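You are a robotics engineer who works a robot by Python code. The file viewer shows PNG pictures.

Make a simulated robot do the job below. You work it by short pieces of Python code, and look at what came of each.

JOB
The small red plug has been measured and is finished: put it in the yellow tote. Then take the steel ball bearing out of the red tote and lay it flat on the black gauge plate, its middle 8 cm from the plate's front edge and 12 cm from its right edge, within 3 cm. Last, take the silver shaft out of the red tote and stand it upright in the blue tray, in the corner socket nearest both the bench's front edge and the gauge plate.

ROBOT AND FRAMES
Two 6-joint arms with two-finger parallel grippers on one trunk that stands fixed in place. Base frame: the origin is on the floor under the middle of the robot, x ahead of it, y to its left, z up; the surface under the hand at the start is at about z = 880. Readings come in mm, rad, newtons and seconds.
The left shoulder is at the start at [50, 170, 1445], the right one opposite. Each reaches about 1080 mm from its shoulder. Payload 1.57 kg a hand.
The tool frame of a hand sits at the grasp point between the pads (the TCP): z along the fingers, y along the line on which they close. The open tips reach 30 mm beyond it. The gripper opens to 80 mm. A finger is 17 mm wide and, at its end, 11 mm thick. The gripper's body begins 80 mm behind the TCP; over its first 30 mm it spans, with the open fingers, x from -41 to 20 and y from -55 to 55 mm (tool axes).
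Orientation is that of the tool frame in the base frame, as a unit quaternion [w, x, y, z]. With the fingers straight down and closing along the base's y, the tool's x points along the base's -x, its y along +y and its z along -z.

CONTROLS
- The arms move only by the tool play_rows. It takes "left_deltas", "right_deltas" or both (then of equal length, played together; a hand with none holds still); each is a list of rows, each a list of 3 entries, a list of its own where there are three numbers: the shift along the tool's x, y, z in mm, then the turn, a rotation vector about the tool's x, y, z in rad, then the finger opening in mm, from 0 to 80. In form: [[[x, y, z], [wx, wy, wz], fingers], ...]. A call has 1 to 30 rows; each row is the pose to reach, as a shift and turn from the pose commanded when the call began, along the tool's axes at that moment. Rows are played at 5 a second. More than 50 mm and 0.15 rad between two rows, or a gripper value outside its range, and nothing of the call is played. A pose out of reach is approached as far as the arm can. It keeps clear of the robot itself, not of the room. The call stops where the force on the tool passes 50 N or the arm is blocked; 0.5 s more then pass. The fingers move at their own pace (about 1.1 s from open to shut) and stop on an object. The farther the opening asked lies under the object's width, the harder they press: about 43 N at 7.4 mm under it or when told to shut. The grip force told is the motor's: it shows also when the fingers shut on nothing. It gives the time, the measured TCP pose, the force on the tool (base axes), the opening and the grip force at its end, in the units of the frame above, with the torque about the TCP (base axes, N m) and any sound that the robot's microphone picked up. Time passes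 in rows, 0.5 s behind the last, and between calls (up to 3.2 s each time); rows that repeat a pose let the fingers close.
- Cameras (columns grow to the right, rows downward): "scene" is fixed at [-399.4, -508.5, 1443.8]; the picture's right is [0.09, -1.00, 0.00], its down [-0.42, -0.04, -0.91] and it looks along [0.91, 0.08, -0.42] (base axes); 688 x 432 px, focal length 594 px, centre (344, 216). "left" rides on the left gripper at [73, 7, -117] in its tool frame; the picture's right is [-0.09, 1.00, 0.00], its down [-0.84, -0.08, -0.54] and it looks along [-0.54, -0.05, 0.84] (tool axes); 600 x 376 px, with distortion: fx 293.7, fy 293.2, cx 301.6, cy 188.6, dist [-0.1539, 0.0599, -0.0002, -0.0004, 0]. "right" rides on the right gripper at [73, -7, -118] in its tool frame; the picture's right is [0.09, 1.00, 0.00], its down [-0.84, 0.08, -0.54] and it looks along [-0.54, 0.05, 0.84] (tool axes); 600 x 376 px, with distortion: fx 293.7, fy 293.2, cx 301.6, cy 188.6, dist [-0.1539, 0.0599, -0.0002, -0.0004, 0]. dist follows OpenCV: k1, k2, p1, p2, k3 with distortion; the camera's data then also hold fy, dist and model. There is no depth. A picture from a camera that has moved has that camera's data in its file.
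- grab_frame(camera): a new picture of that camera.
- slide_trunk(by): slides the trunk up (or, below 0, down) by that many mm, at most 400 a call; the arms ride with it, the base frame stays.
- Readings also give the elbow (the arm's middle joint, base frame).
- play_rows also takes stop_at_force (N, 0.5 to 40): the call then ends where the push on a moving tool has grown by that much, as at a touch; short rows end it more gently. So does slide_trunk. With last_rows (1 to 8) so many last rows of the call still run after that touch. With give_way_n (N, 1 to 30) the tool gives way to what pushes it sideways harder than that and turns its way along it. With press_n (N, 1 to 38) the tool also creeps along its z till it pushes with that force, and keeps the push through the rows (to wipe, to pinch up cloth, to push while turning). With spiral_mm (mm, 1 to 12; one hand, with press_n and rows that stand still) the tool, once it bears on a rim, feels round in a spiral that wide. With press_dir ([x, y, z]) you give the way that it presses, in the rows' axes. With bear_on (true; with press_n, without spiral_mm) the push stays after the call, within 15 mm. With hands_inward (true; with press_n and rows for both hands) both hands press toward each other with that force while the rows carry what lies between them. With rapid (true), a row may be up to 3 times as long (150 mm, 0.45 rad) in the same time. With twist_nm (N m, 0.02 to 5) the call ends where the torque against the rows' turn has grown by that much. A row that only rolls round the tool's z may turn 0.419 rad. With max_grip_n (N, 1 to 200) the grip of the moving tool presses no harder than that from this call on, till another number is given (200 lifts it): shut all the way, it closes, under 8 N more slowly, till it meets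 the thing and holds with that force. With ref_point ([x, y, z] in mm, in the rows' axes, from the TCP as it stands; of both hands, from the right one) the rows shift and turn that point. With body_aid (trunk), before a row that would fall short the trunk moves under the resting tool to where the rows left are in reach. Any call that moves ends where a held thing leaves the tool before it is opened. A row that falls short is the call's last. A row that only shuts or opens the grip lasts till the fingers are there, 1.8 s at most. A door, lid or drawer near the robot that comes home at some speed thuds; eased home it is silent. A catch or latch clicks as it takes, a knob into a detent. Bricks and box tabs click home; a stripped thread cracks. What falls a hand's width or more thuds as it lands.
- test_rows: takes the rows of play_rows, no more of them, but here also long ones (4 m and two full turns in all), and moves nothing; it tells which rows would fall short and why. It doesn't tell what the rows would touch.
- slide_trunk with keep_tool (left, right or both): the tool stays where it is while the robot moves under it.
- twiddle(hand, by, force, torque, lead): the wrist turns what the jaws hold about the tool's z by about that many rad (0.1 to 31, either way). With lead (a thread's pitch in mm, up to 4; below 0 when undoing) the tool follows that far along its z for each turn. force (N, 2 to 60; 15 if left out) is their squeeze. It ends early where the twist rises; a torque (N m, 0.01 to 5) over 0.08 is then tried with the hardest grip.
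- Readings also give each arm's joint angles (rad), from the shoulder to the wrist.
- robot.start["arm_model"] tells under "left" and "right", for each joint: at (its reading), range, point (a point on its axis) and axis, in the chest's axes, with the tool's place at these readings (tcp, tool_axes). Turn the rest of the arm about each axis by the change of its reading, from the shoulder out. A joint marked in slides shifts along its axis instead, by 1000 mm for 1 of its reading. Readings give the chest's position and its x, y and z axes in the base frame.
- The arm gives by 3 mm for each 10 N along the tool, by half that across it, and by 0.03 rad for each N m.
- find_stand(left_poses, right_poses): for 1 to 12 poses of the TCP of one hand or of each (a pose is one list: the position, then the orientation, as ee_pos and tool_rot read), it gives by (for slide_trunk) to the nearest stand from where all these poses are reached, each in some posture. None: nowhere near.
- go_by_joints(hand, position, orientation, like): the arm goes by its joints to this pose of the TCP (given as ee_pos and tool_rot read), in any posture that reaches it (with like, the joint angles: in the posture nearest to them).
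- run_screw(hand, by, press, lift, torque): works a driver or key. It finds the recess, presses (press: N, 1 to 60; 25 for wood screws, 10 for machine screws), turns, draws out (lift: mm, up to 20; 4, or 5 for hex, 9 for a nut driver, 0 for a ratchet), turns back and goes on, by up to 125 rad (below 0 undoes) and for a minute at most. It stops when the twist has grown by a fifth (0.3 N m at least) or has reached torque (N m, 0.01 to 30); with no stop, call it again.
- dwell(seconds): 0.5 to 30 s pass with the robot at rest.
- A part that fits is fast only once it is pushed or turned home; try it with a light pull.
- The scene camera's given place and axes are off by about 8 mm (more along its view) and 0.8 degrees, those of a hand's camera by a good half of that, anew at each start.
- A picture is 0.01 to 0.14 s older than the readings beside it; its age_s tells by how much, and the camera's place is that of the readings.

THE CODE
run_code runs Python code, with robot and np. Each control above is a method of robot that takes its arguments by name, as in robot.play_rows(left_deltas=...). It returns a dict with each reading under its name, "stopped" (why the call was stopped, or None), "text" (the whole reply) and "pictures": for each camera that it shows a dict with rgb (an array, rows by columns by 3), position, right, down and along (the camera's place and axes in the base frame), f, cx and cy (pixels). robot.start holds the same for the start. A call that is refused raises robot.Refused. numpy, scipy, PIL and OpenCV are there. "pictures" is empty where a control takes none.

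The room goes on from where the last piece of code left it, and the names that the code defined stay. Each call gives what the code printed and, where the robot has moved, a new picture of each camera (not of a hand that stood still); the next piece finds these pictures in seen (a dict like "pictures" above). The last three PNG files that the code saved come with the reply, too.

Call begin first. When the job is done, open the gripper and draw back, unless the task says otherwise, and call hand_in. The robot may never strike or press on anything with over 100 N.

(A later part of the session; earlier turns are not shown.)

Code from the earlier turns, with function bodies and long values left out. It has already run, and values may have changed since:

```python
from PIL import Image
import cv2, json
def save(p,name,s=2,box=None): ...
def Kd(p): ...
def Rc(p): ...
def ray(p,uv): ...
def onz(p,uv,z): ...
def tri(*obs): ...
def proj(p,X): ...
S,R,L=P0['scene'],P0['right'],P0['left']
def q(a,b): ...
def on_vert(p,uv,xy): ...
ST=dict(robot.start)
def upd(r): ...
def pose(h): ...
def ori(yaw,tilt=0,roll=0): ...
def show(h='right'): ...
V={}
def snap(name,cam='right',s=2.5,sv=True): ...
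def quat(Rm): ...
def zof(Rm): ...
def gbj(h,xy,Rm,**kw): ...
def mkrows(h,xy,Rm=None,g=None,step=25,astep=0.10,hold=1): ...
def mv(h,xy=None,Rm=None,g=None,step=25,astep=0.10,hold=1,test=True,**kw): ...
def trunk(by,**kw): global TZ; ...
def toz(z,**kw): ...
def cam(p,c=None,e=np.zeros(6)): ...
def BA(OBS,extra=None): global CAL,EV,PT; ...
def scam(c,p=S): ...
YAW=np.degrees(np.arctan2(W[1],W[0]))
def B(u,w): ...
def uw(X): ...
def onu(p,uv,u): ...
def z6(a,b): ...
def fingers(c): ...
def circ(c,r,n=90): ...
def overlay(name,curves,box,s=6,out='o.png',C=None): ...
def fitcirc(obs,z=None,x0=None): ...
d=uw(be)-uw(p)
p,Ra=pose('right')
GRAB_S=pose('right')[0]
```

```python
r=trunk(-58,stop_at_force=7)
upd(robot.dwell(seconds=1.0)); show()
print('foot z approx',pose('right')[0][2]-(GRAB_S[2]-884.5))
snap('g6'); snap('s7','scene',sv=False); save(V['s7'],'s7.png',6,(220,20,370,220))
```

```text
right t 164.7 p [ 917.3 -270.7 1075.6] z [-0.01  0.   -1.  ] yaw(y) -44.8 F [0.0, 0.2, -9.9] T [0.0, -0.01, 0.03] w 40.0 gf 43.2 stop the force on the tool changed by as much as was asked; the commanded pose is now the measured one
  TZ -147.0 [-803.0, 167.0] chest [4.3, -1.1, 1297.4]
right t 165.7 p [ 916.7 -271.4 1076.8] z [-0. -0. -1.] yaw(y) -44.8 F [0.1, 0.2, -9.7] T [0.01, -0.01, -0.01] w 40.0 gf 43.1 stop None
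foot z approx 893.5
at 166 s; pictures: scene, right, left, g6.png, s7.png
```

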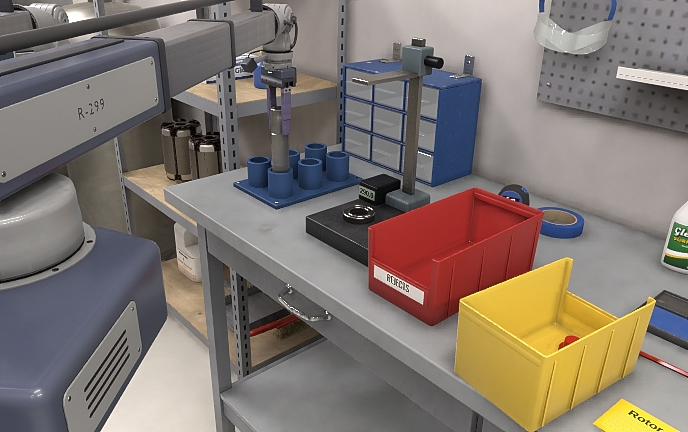

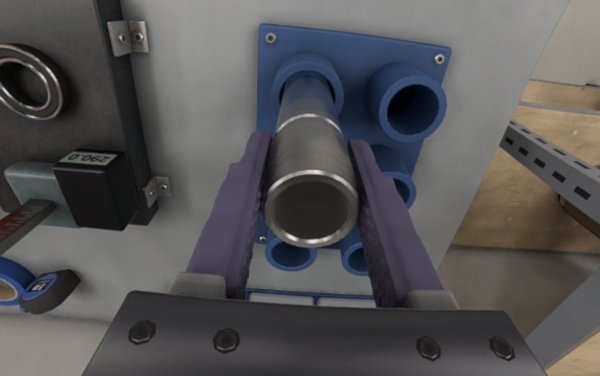

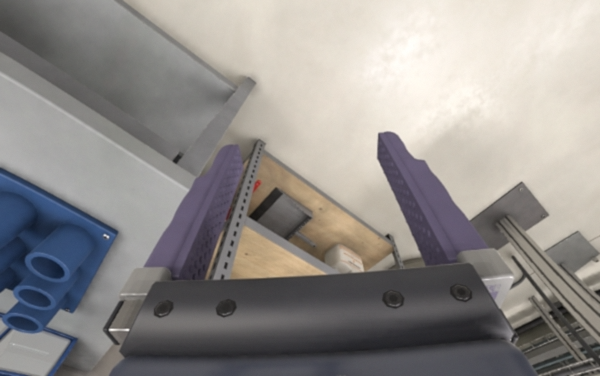

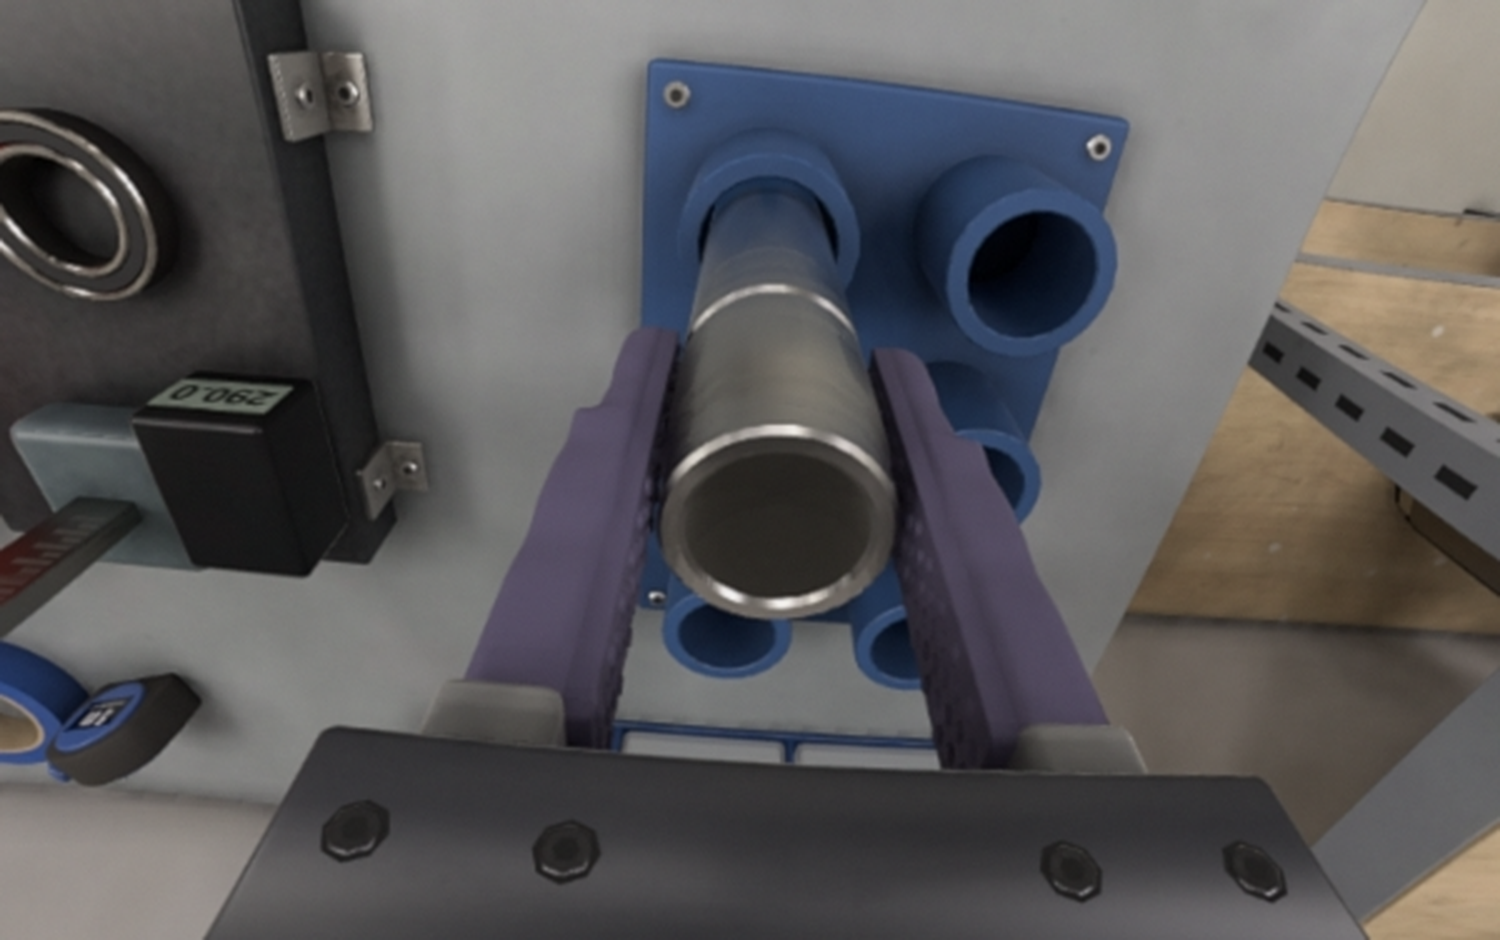

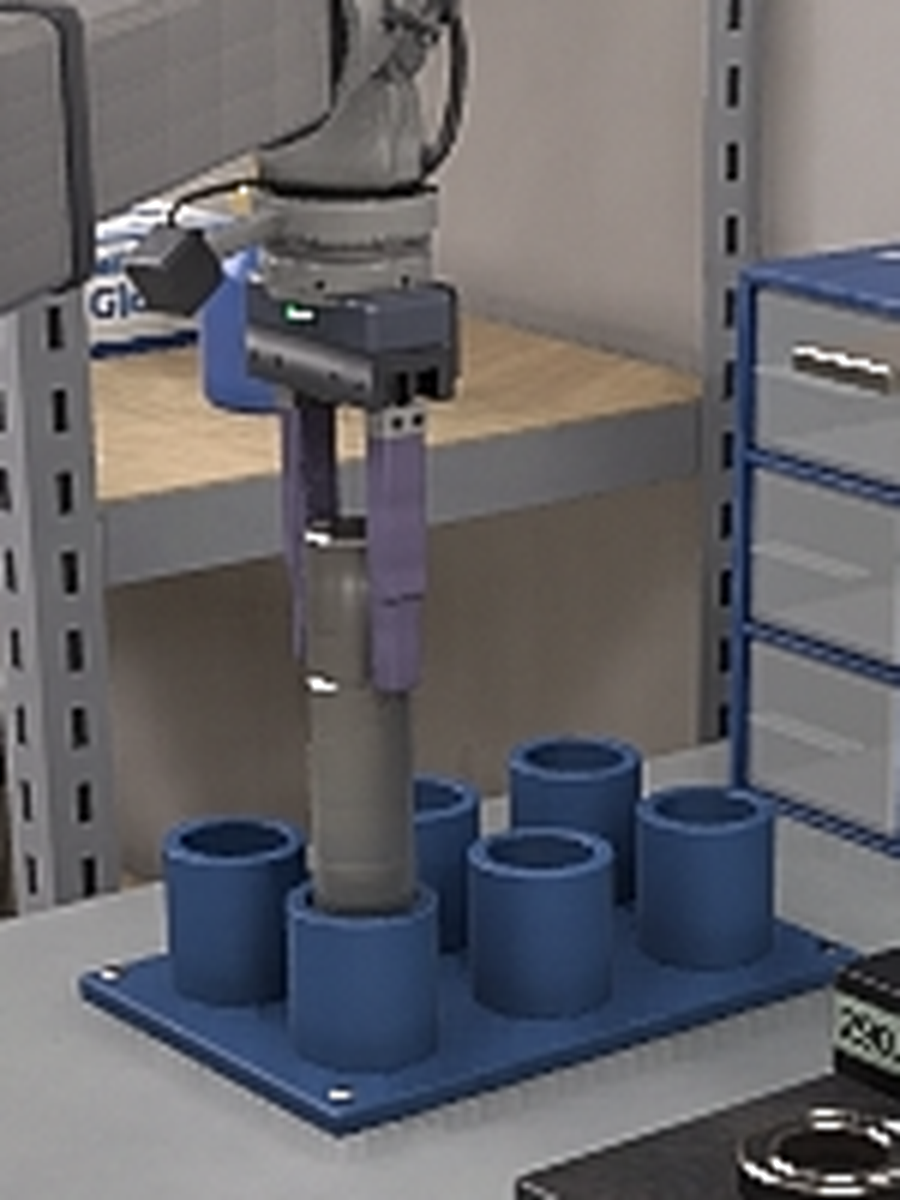

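```python
for i in range(4):
    trunk(-1.0)
    upd(robot.dwell(seconds=0.6)); fz=ST['right_ft_force'][2]; print('fz',fz)
    if fz>-4: break
```

```text
right t 166.2 p [ 916.7 -271.4 1076.9] z [-0. -0. -1.] yaw(y) -44.8 F [0.8, -0.1, -9.7] T [0.02, 0.02, 0.01] w 40.0 gf 42.4 stop None
  TZ -148.0 [-802.0, 168.0] chest [2.5, -0.9, 1298.0]
fz -9.1
right t 167.4 p [ 914.9 -270.8 1076.8] z [-0. -0. -1.] yaw(y) -44.8 F [0.8, 1.0, -10.1] T [0.01, -0.01, -0.01] w 40.0 gf 43.0 stop None
  TZ -149.0 [-801.0, 169.0] chest [2.5, -0.9, 1298.0]
fz -9.9
right t 168.7 p [ 914.8 -270.8 1074.5] z [-0. -0. -1.] yaw(y) -44.8 F [1.2, -1.0, 2.4] T [-0.05, -0.03, 0.05] w 39.6 gf 40.9 stop None
  TZ -150.0 [-800.0, 170.0] chest [0.7, -1.3, 1295.5]
fz 3.8
at 169 s; pictures: scene
```

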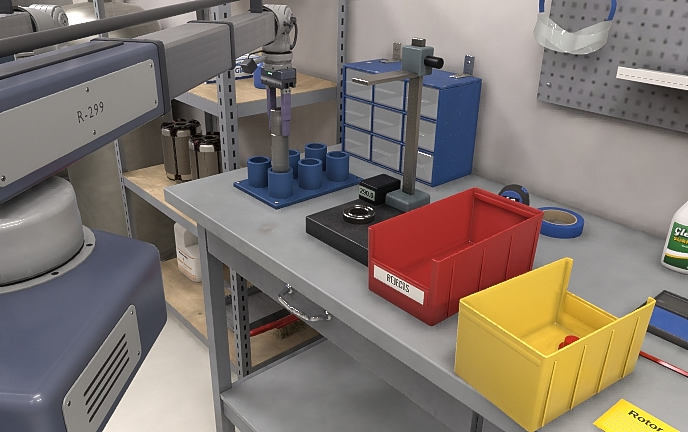

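```python
mv('right',g=48,hold=3,test=False)
mv('right',g=75,hold=3,test=False)
toz(1150,stop_at_force=5)
toz(1200)
snap('h1'); snap('s7','scene',sv=False); save(V['s7'],'s7.png',6,(220,20,370,220))
```

```text
right t 171.3 p [ 915.2 -271.  1074.2] z [-0. -0. -1.] yaw(y) -44.8 F [-0.3, -1.4, -0.3] T [-0.02, 0.0, 0.01] w 47.8 gf 0.1 stop None
right t 172.9 p [ 914.7 -271.5 1074.2] z [-0. -0. -1.] yaw(y) -44.8 F [-0.9, 0.2, 0.0] T [-0.04, -0.01, -0.01] w 74.7 gf 0.1 stop None
right t 178.2 p [ 915.8 -270.9 1150.1] z [-0. -0. -1.] yaw(y) -44.8 F [-0.1, 0.4, -0.1] T [0.0, 0.01, 0.05] w 74.7 gf 0.1 stop None
  TZ -75.0 [-876.0, 94.0] chest [1.1, -1.1, 1371.0]
right t 179.4 p [ 916.3 -271.4 1200.1] z [-0. -0. -1.] yaw(y) -44.8 F [0.4, 0.3, -0.3] T [0.0, 0.02, 0.02] w 74.7 gf 0.0 stop None
  TZ -25.0 [-926.0, 44.0] chest [2.6, 0.2, 1420.5]
at 179 s; pictures: scene, right, left, h1.png, s7.png
```

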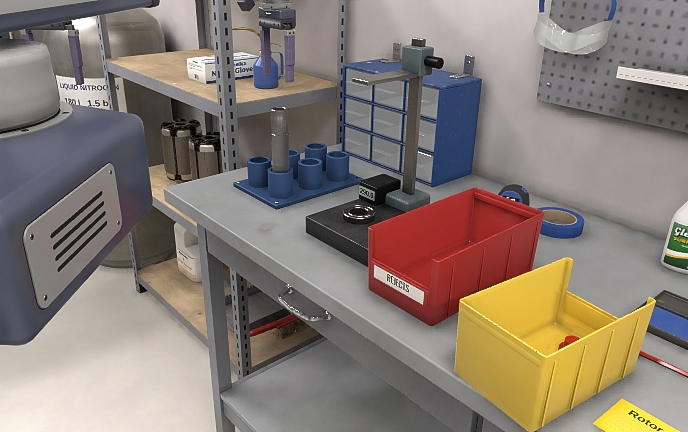

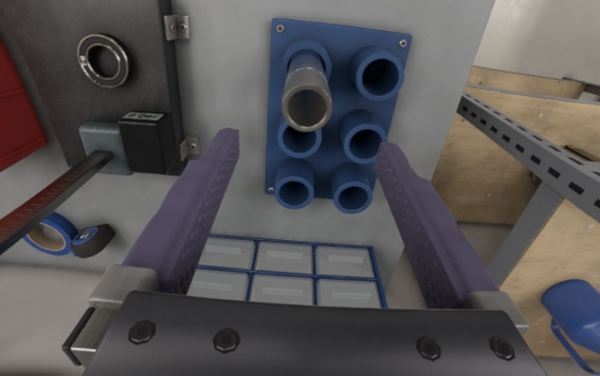

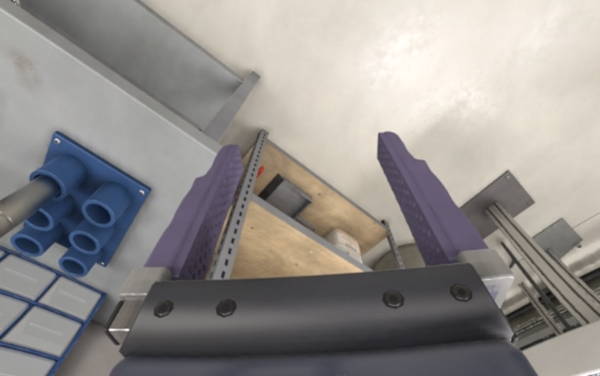

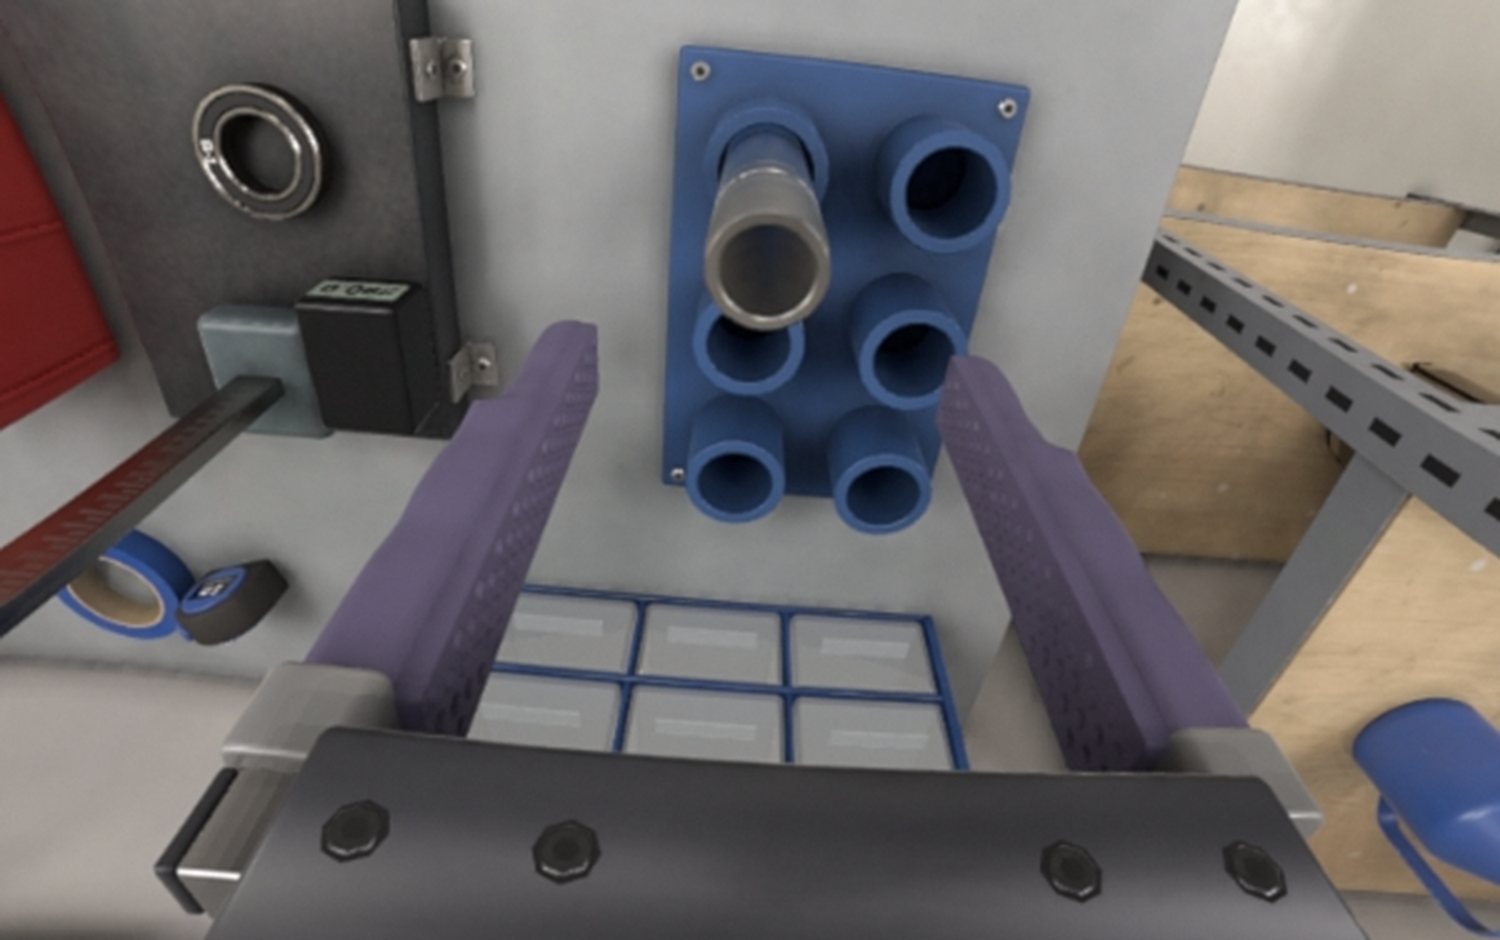

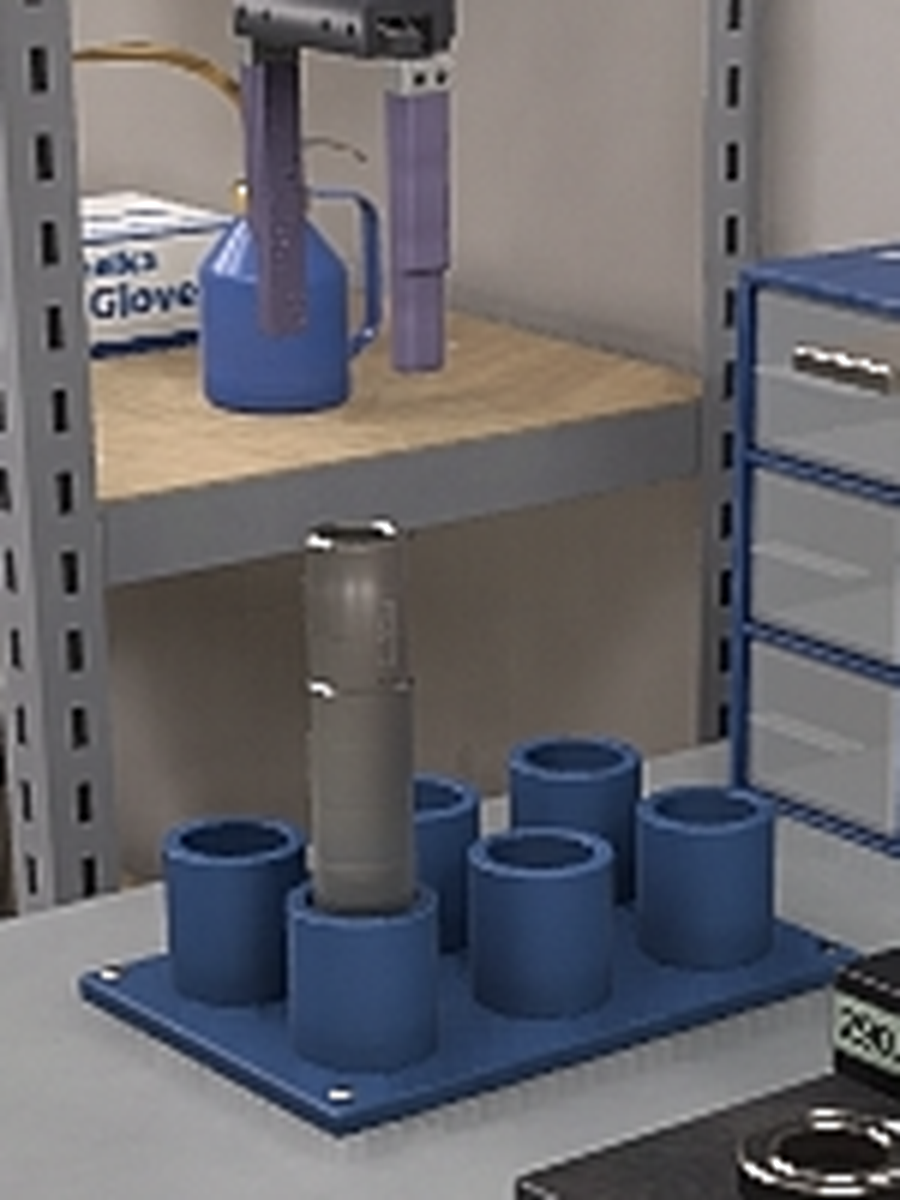

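```python
toz(1225)
gbj('right',B(370,20),ori(YAW))
mv('right',B(300,-100),g=80,hold=0)
mv('right',B(60,-110),hold=3)
upd(robot.dwell(seconds=2.0))
snap('z1'); p=snap('zs','scene')
d=np.abs(cv2.GaussianBlur(p['rgb'].astype(np.float32),(3,3),0)-cv2.GaussianBlur(S['rgb'].astype(np.float32),(3,3),0)).max(2)
Image.fromarray(np.clip(d*4,0,255).astype(np.uint8)).resize((1376,864)).save('diff.png')
```

```text
right t 180.4 p [ 915.7 -271.6 1224. ] z [-0. -0. -1.] yaw(y) -44.8 F [-0.7, 0.6, 0.5] T [-0.02, -0.02, 0.0] w 74.7 gf 0.1 stop None
  TZ 0.0 [-951.0, 19.0] chest [2.3, 0.8, 1444.9]
right t 181.8 p [ 869.2 -247.  1225.3] z [-0. -0. -1.] yaw(y) -44.8 F [0.1, -0.2, 0.1] T [0.02, -0.02, 0.01] w 74.7 gf 0.1 stop None
right t 183.5 p [ 736.3 -212.3 1225.3] z [-0. -0. -1.] yaw(y) -44.9 F [-0.4, -0.2, 0.4] T [0.02, 0.02, -0.05] w 79.8 gf 0.0 stop None
right t 185.0 p [ 682.5 -260.7 1224.5] z [-0.01 -0.   -1.  ] yaw(y) -44.8 F [0.4, 0.0, 0.2] T [0.02, -0.01, 0.02] w 79.8 gf 0.0 stop None
  !! right hand out of reach, approached as far as the arm can: row 4 (row 4: the arm can't take that pose from this posture; short by 25.0 mm and 0.0 rad)
Traceback (most recent call last):
  File "code42", line 5, in <module>
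    mv('right',B(60,-110),hold=3)
    ~~^^^^^^^^^^^^^^^^^^^^^^^^^^^
  File "code8", line 34, in mv
    CMD[h]=pose(h); raise RuntimeError('move ended early: '+str(r['stopped']))
                    ^^^^^^^^^^^^^^^^^^^^^^^^^^^^^^^^^^^^^^^^^^^^^^^^^^^^^^^^^^
RuntimeError: move ended early: None
at 185 s; pictures: scene, right, left
```

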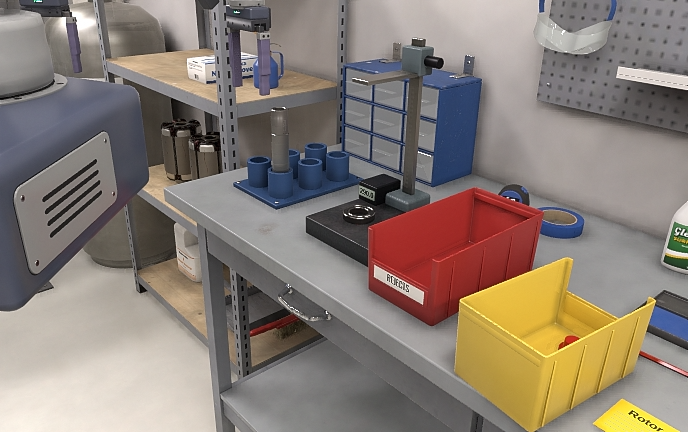

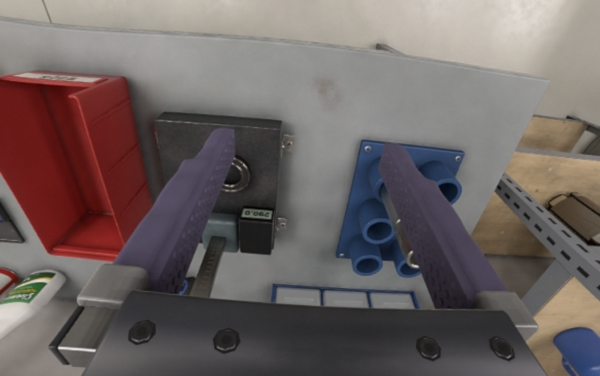

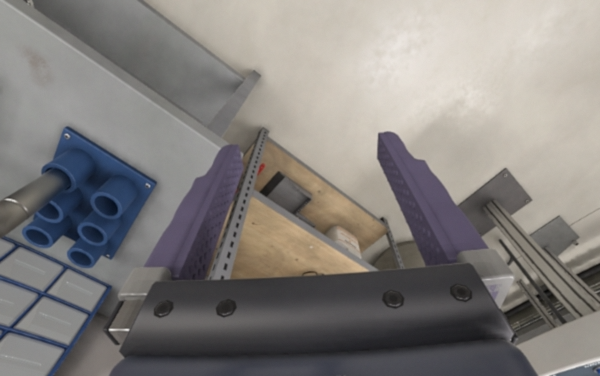

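```python
TZ=20-ST['trunk travel left (down, up)'][1]
gbj('right',B(110,-125),ori(YAW))
upd(robot.dwell(seconds=2.0))
snap('z1'); p=snap('zs','scene')
d=np.abs(cv2.GaussianBlur(p['rgb'].astype(np.float32),(3,3),0)-cv2.GaussianBlur(S['rgb'].astype(np.float32),(3,3),0)).max(2)
Image.fromarray(np.clip(d*4,0,255).astype(np.uint8)).resize((1376,864)).save('diff.png')
```

```text
right t 186.2 p [ 584.  -329.3 1224. ] z [-0. -0. -1.] yaw(y) -44.8 F [0.8, -0.5, 0.3] T [0.02, -0.03, 0.02] w 79.8 gf 0.2 stop None
at 188 s; pictures: scene, right, z1.png, zs.png, diff.png
```

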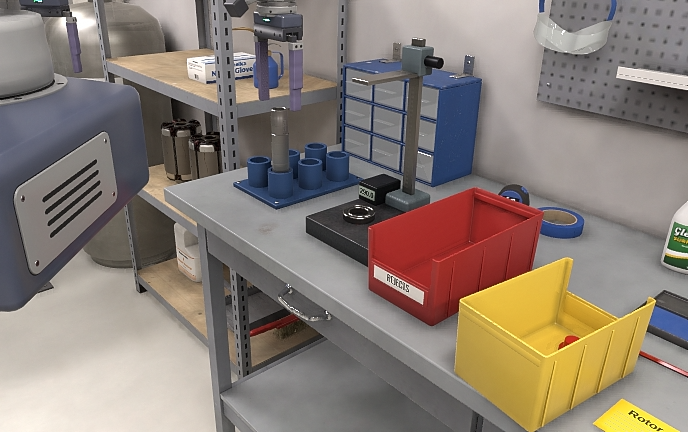

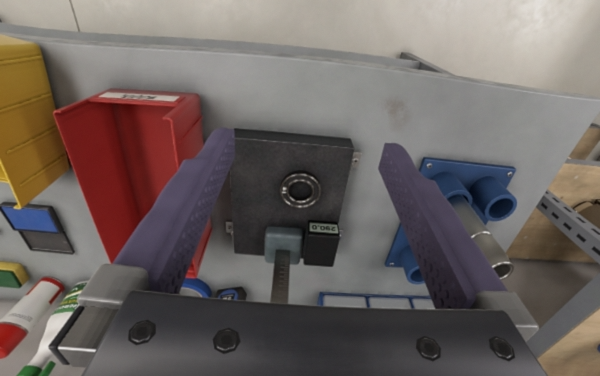

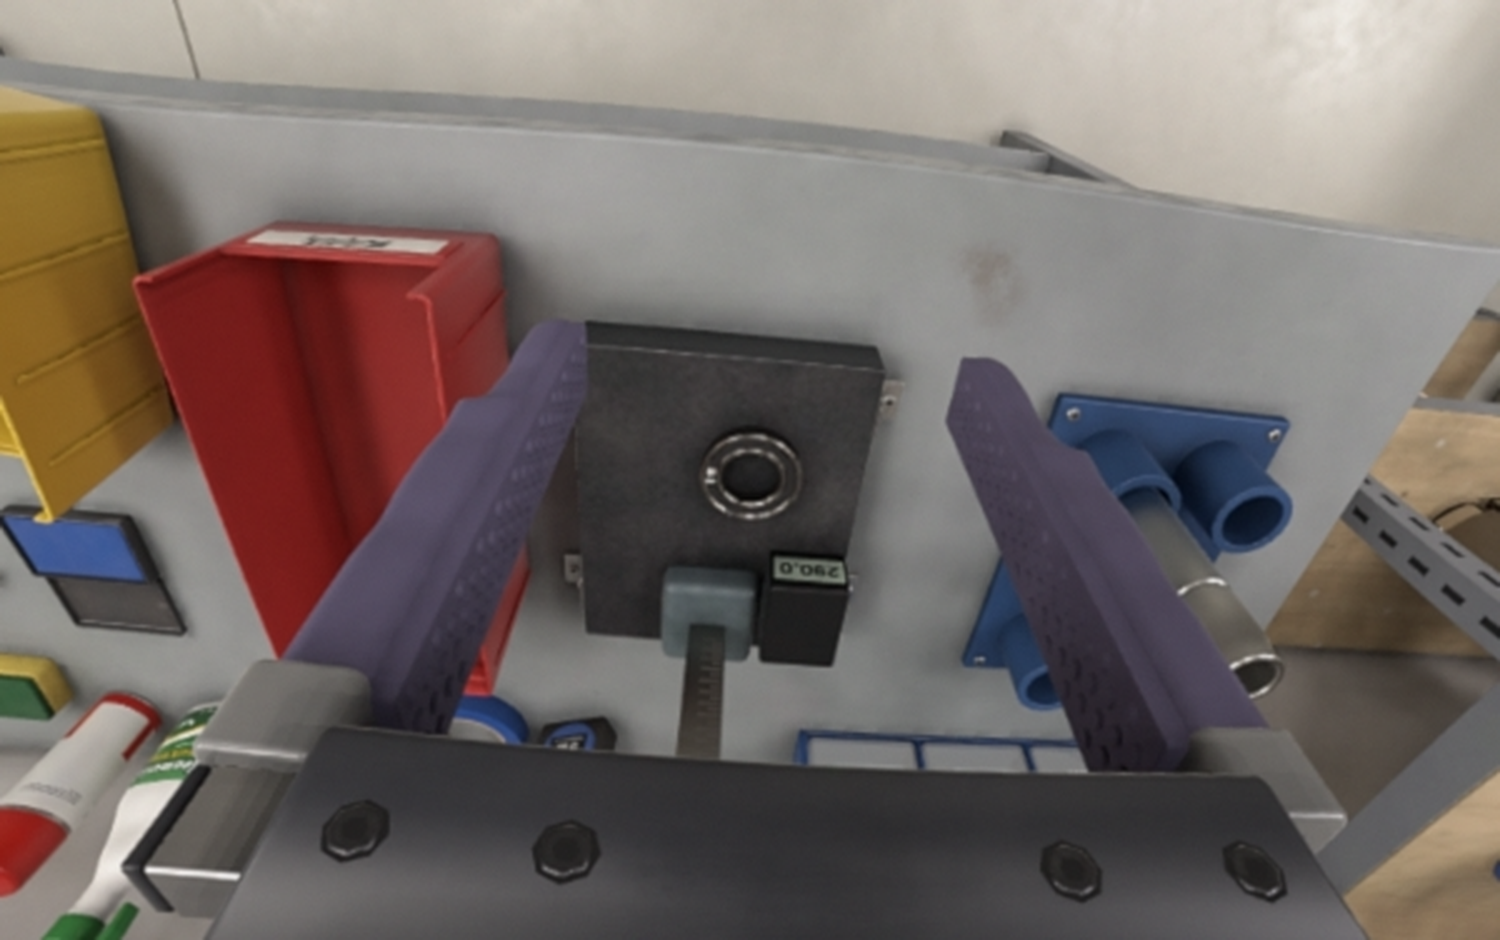

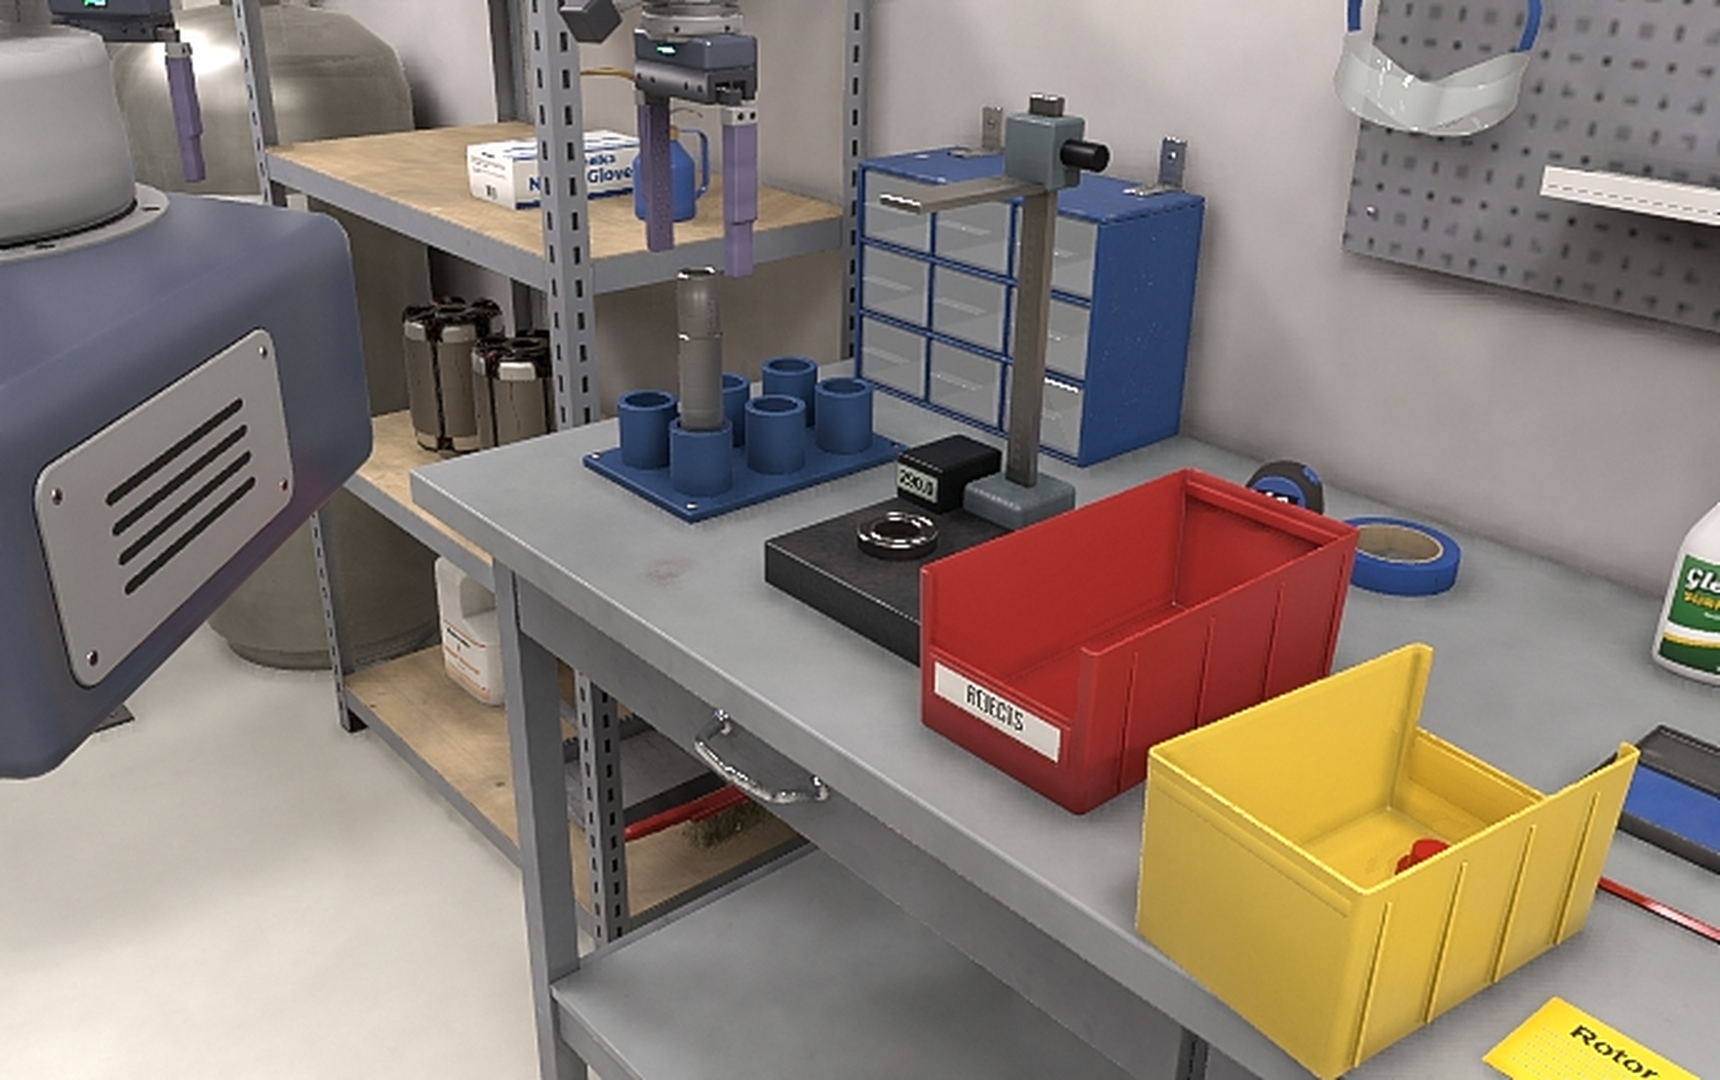

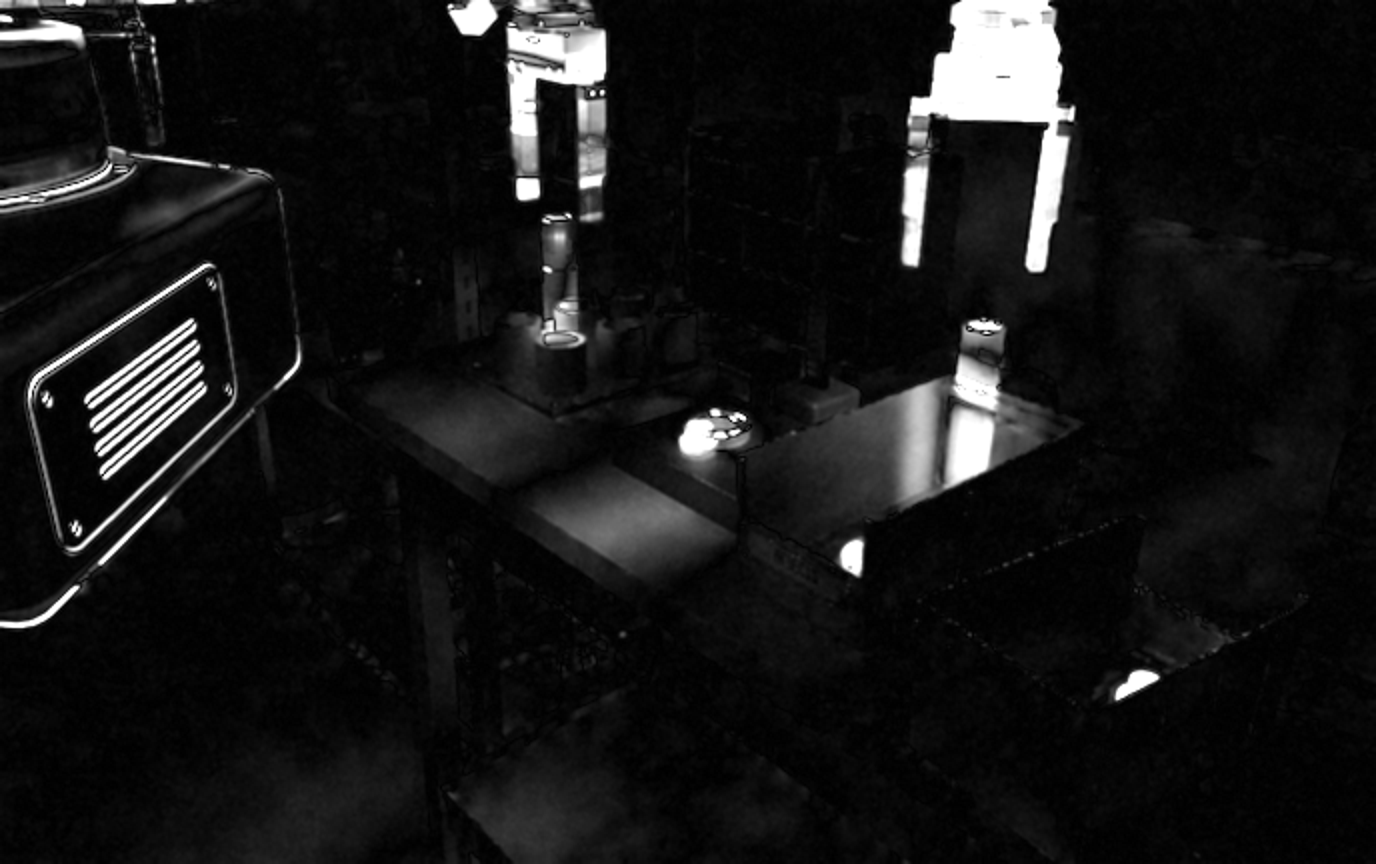

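Request:
hand_in()

```text
Handed in.
```

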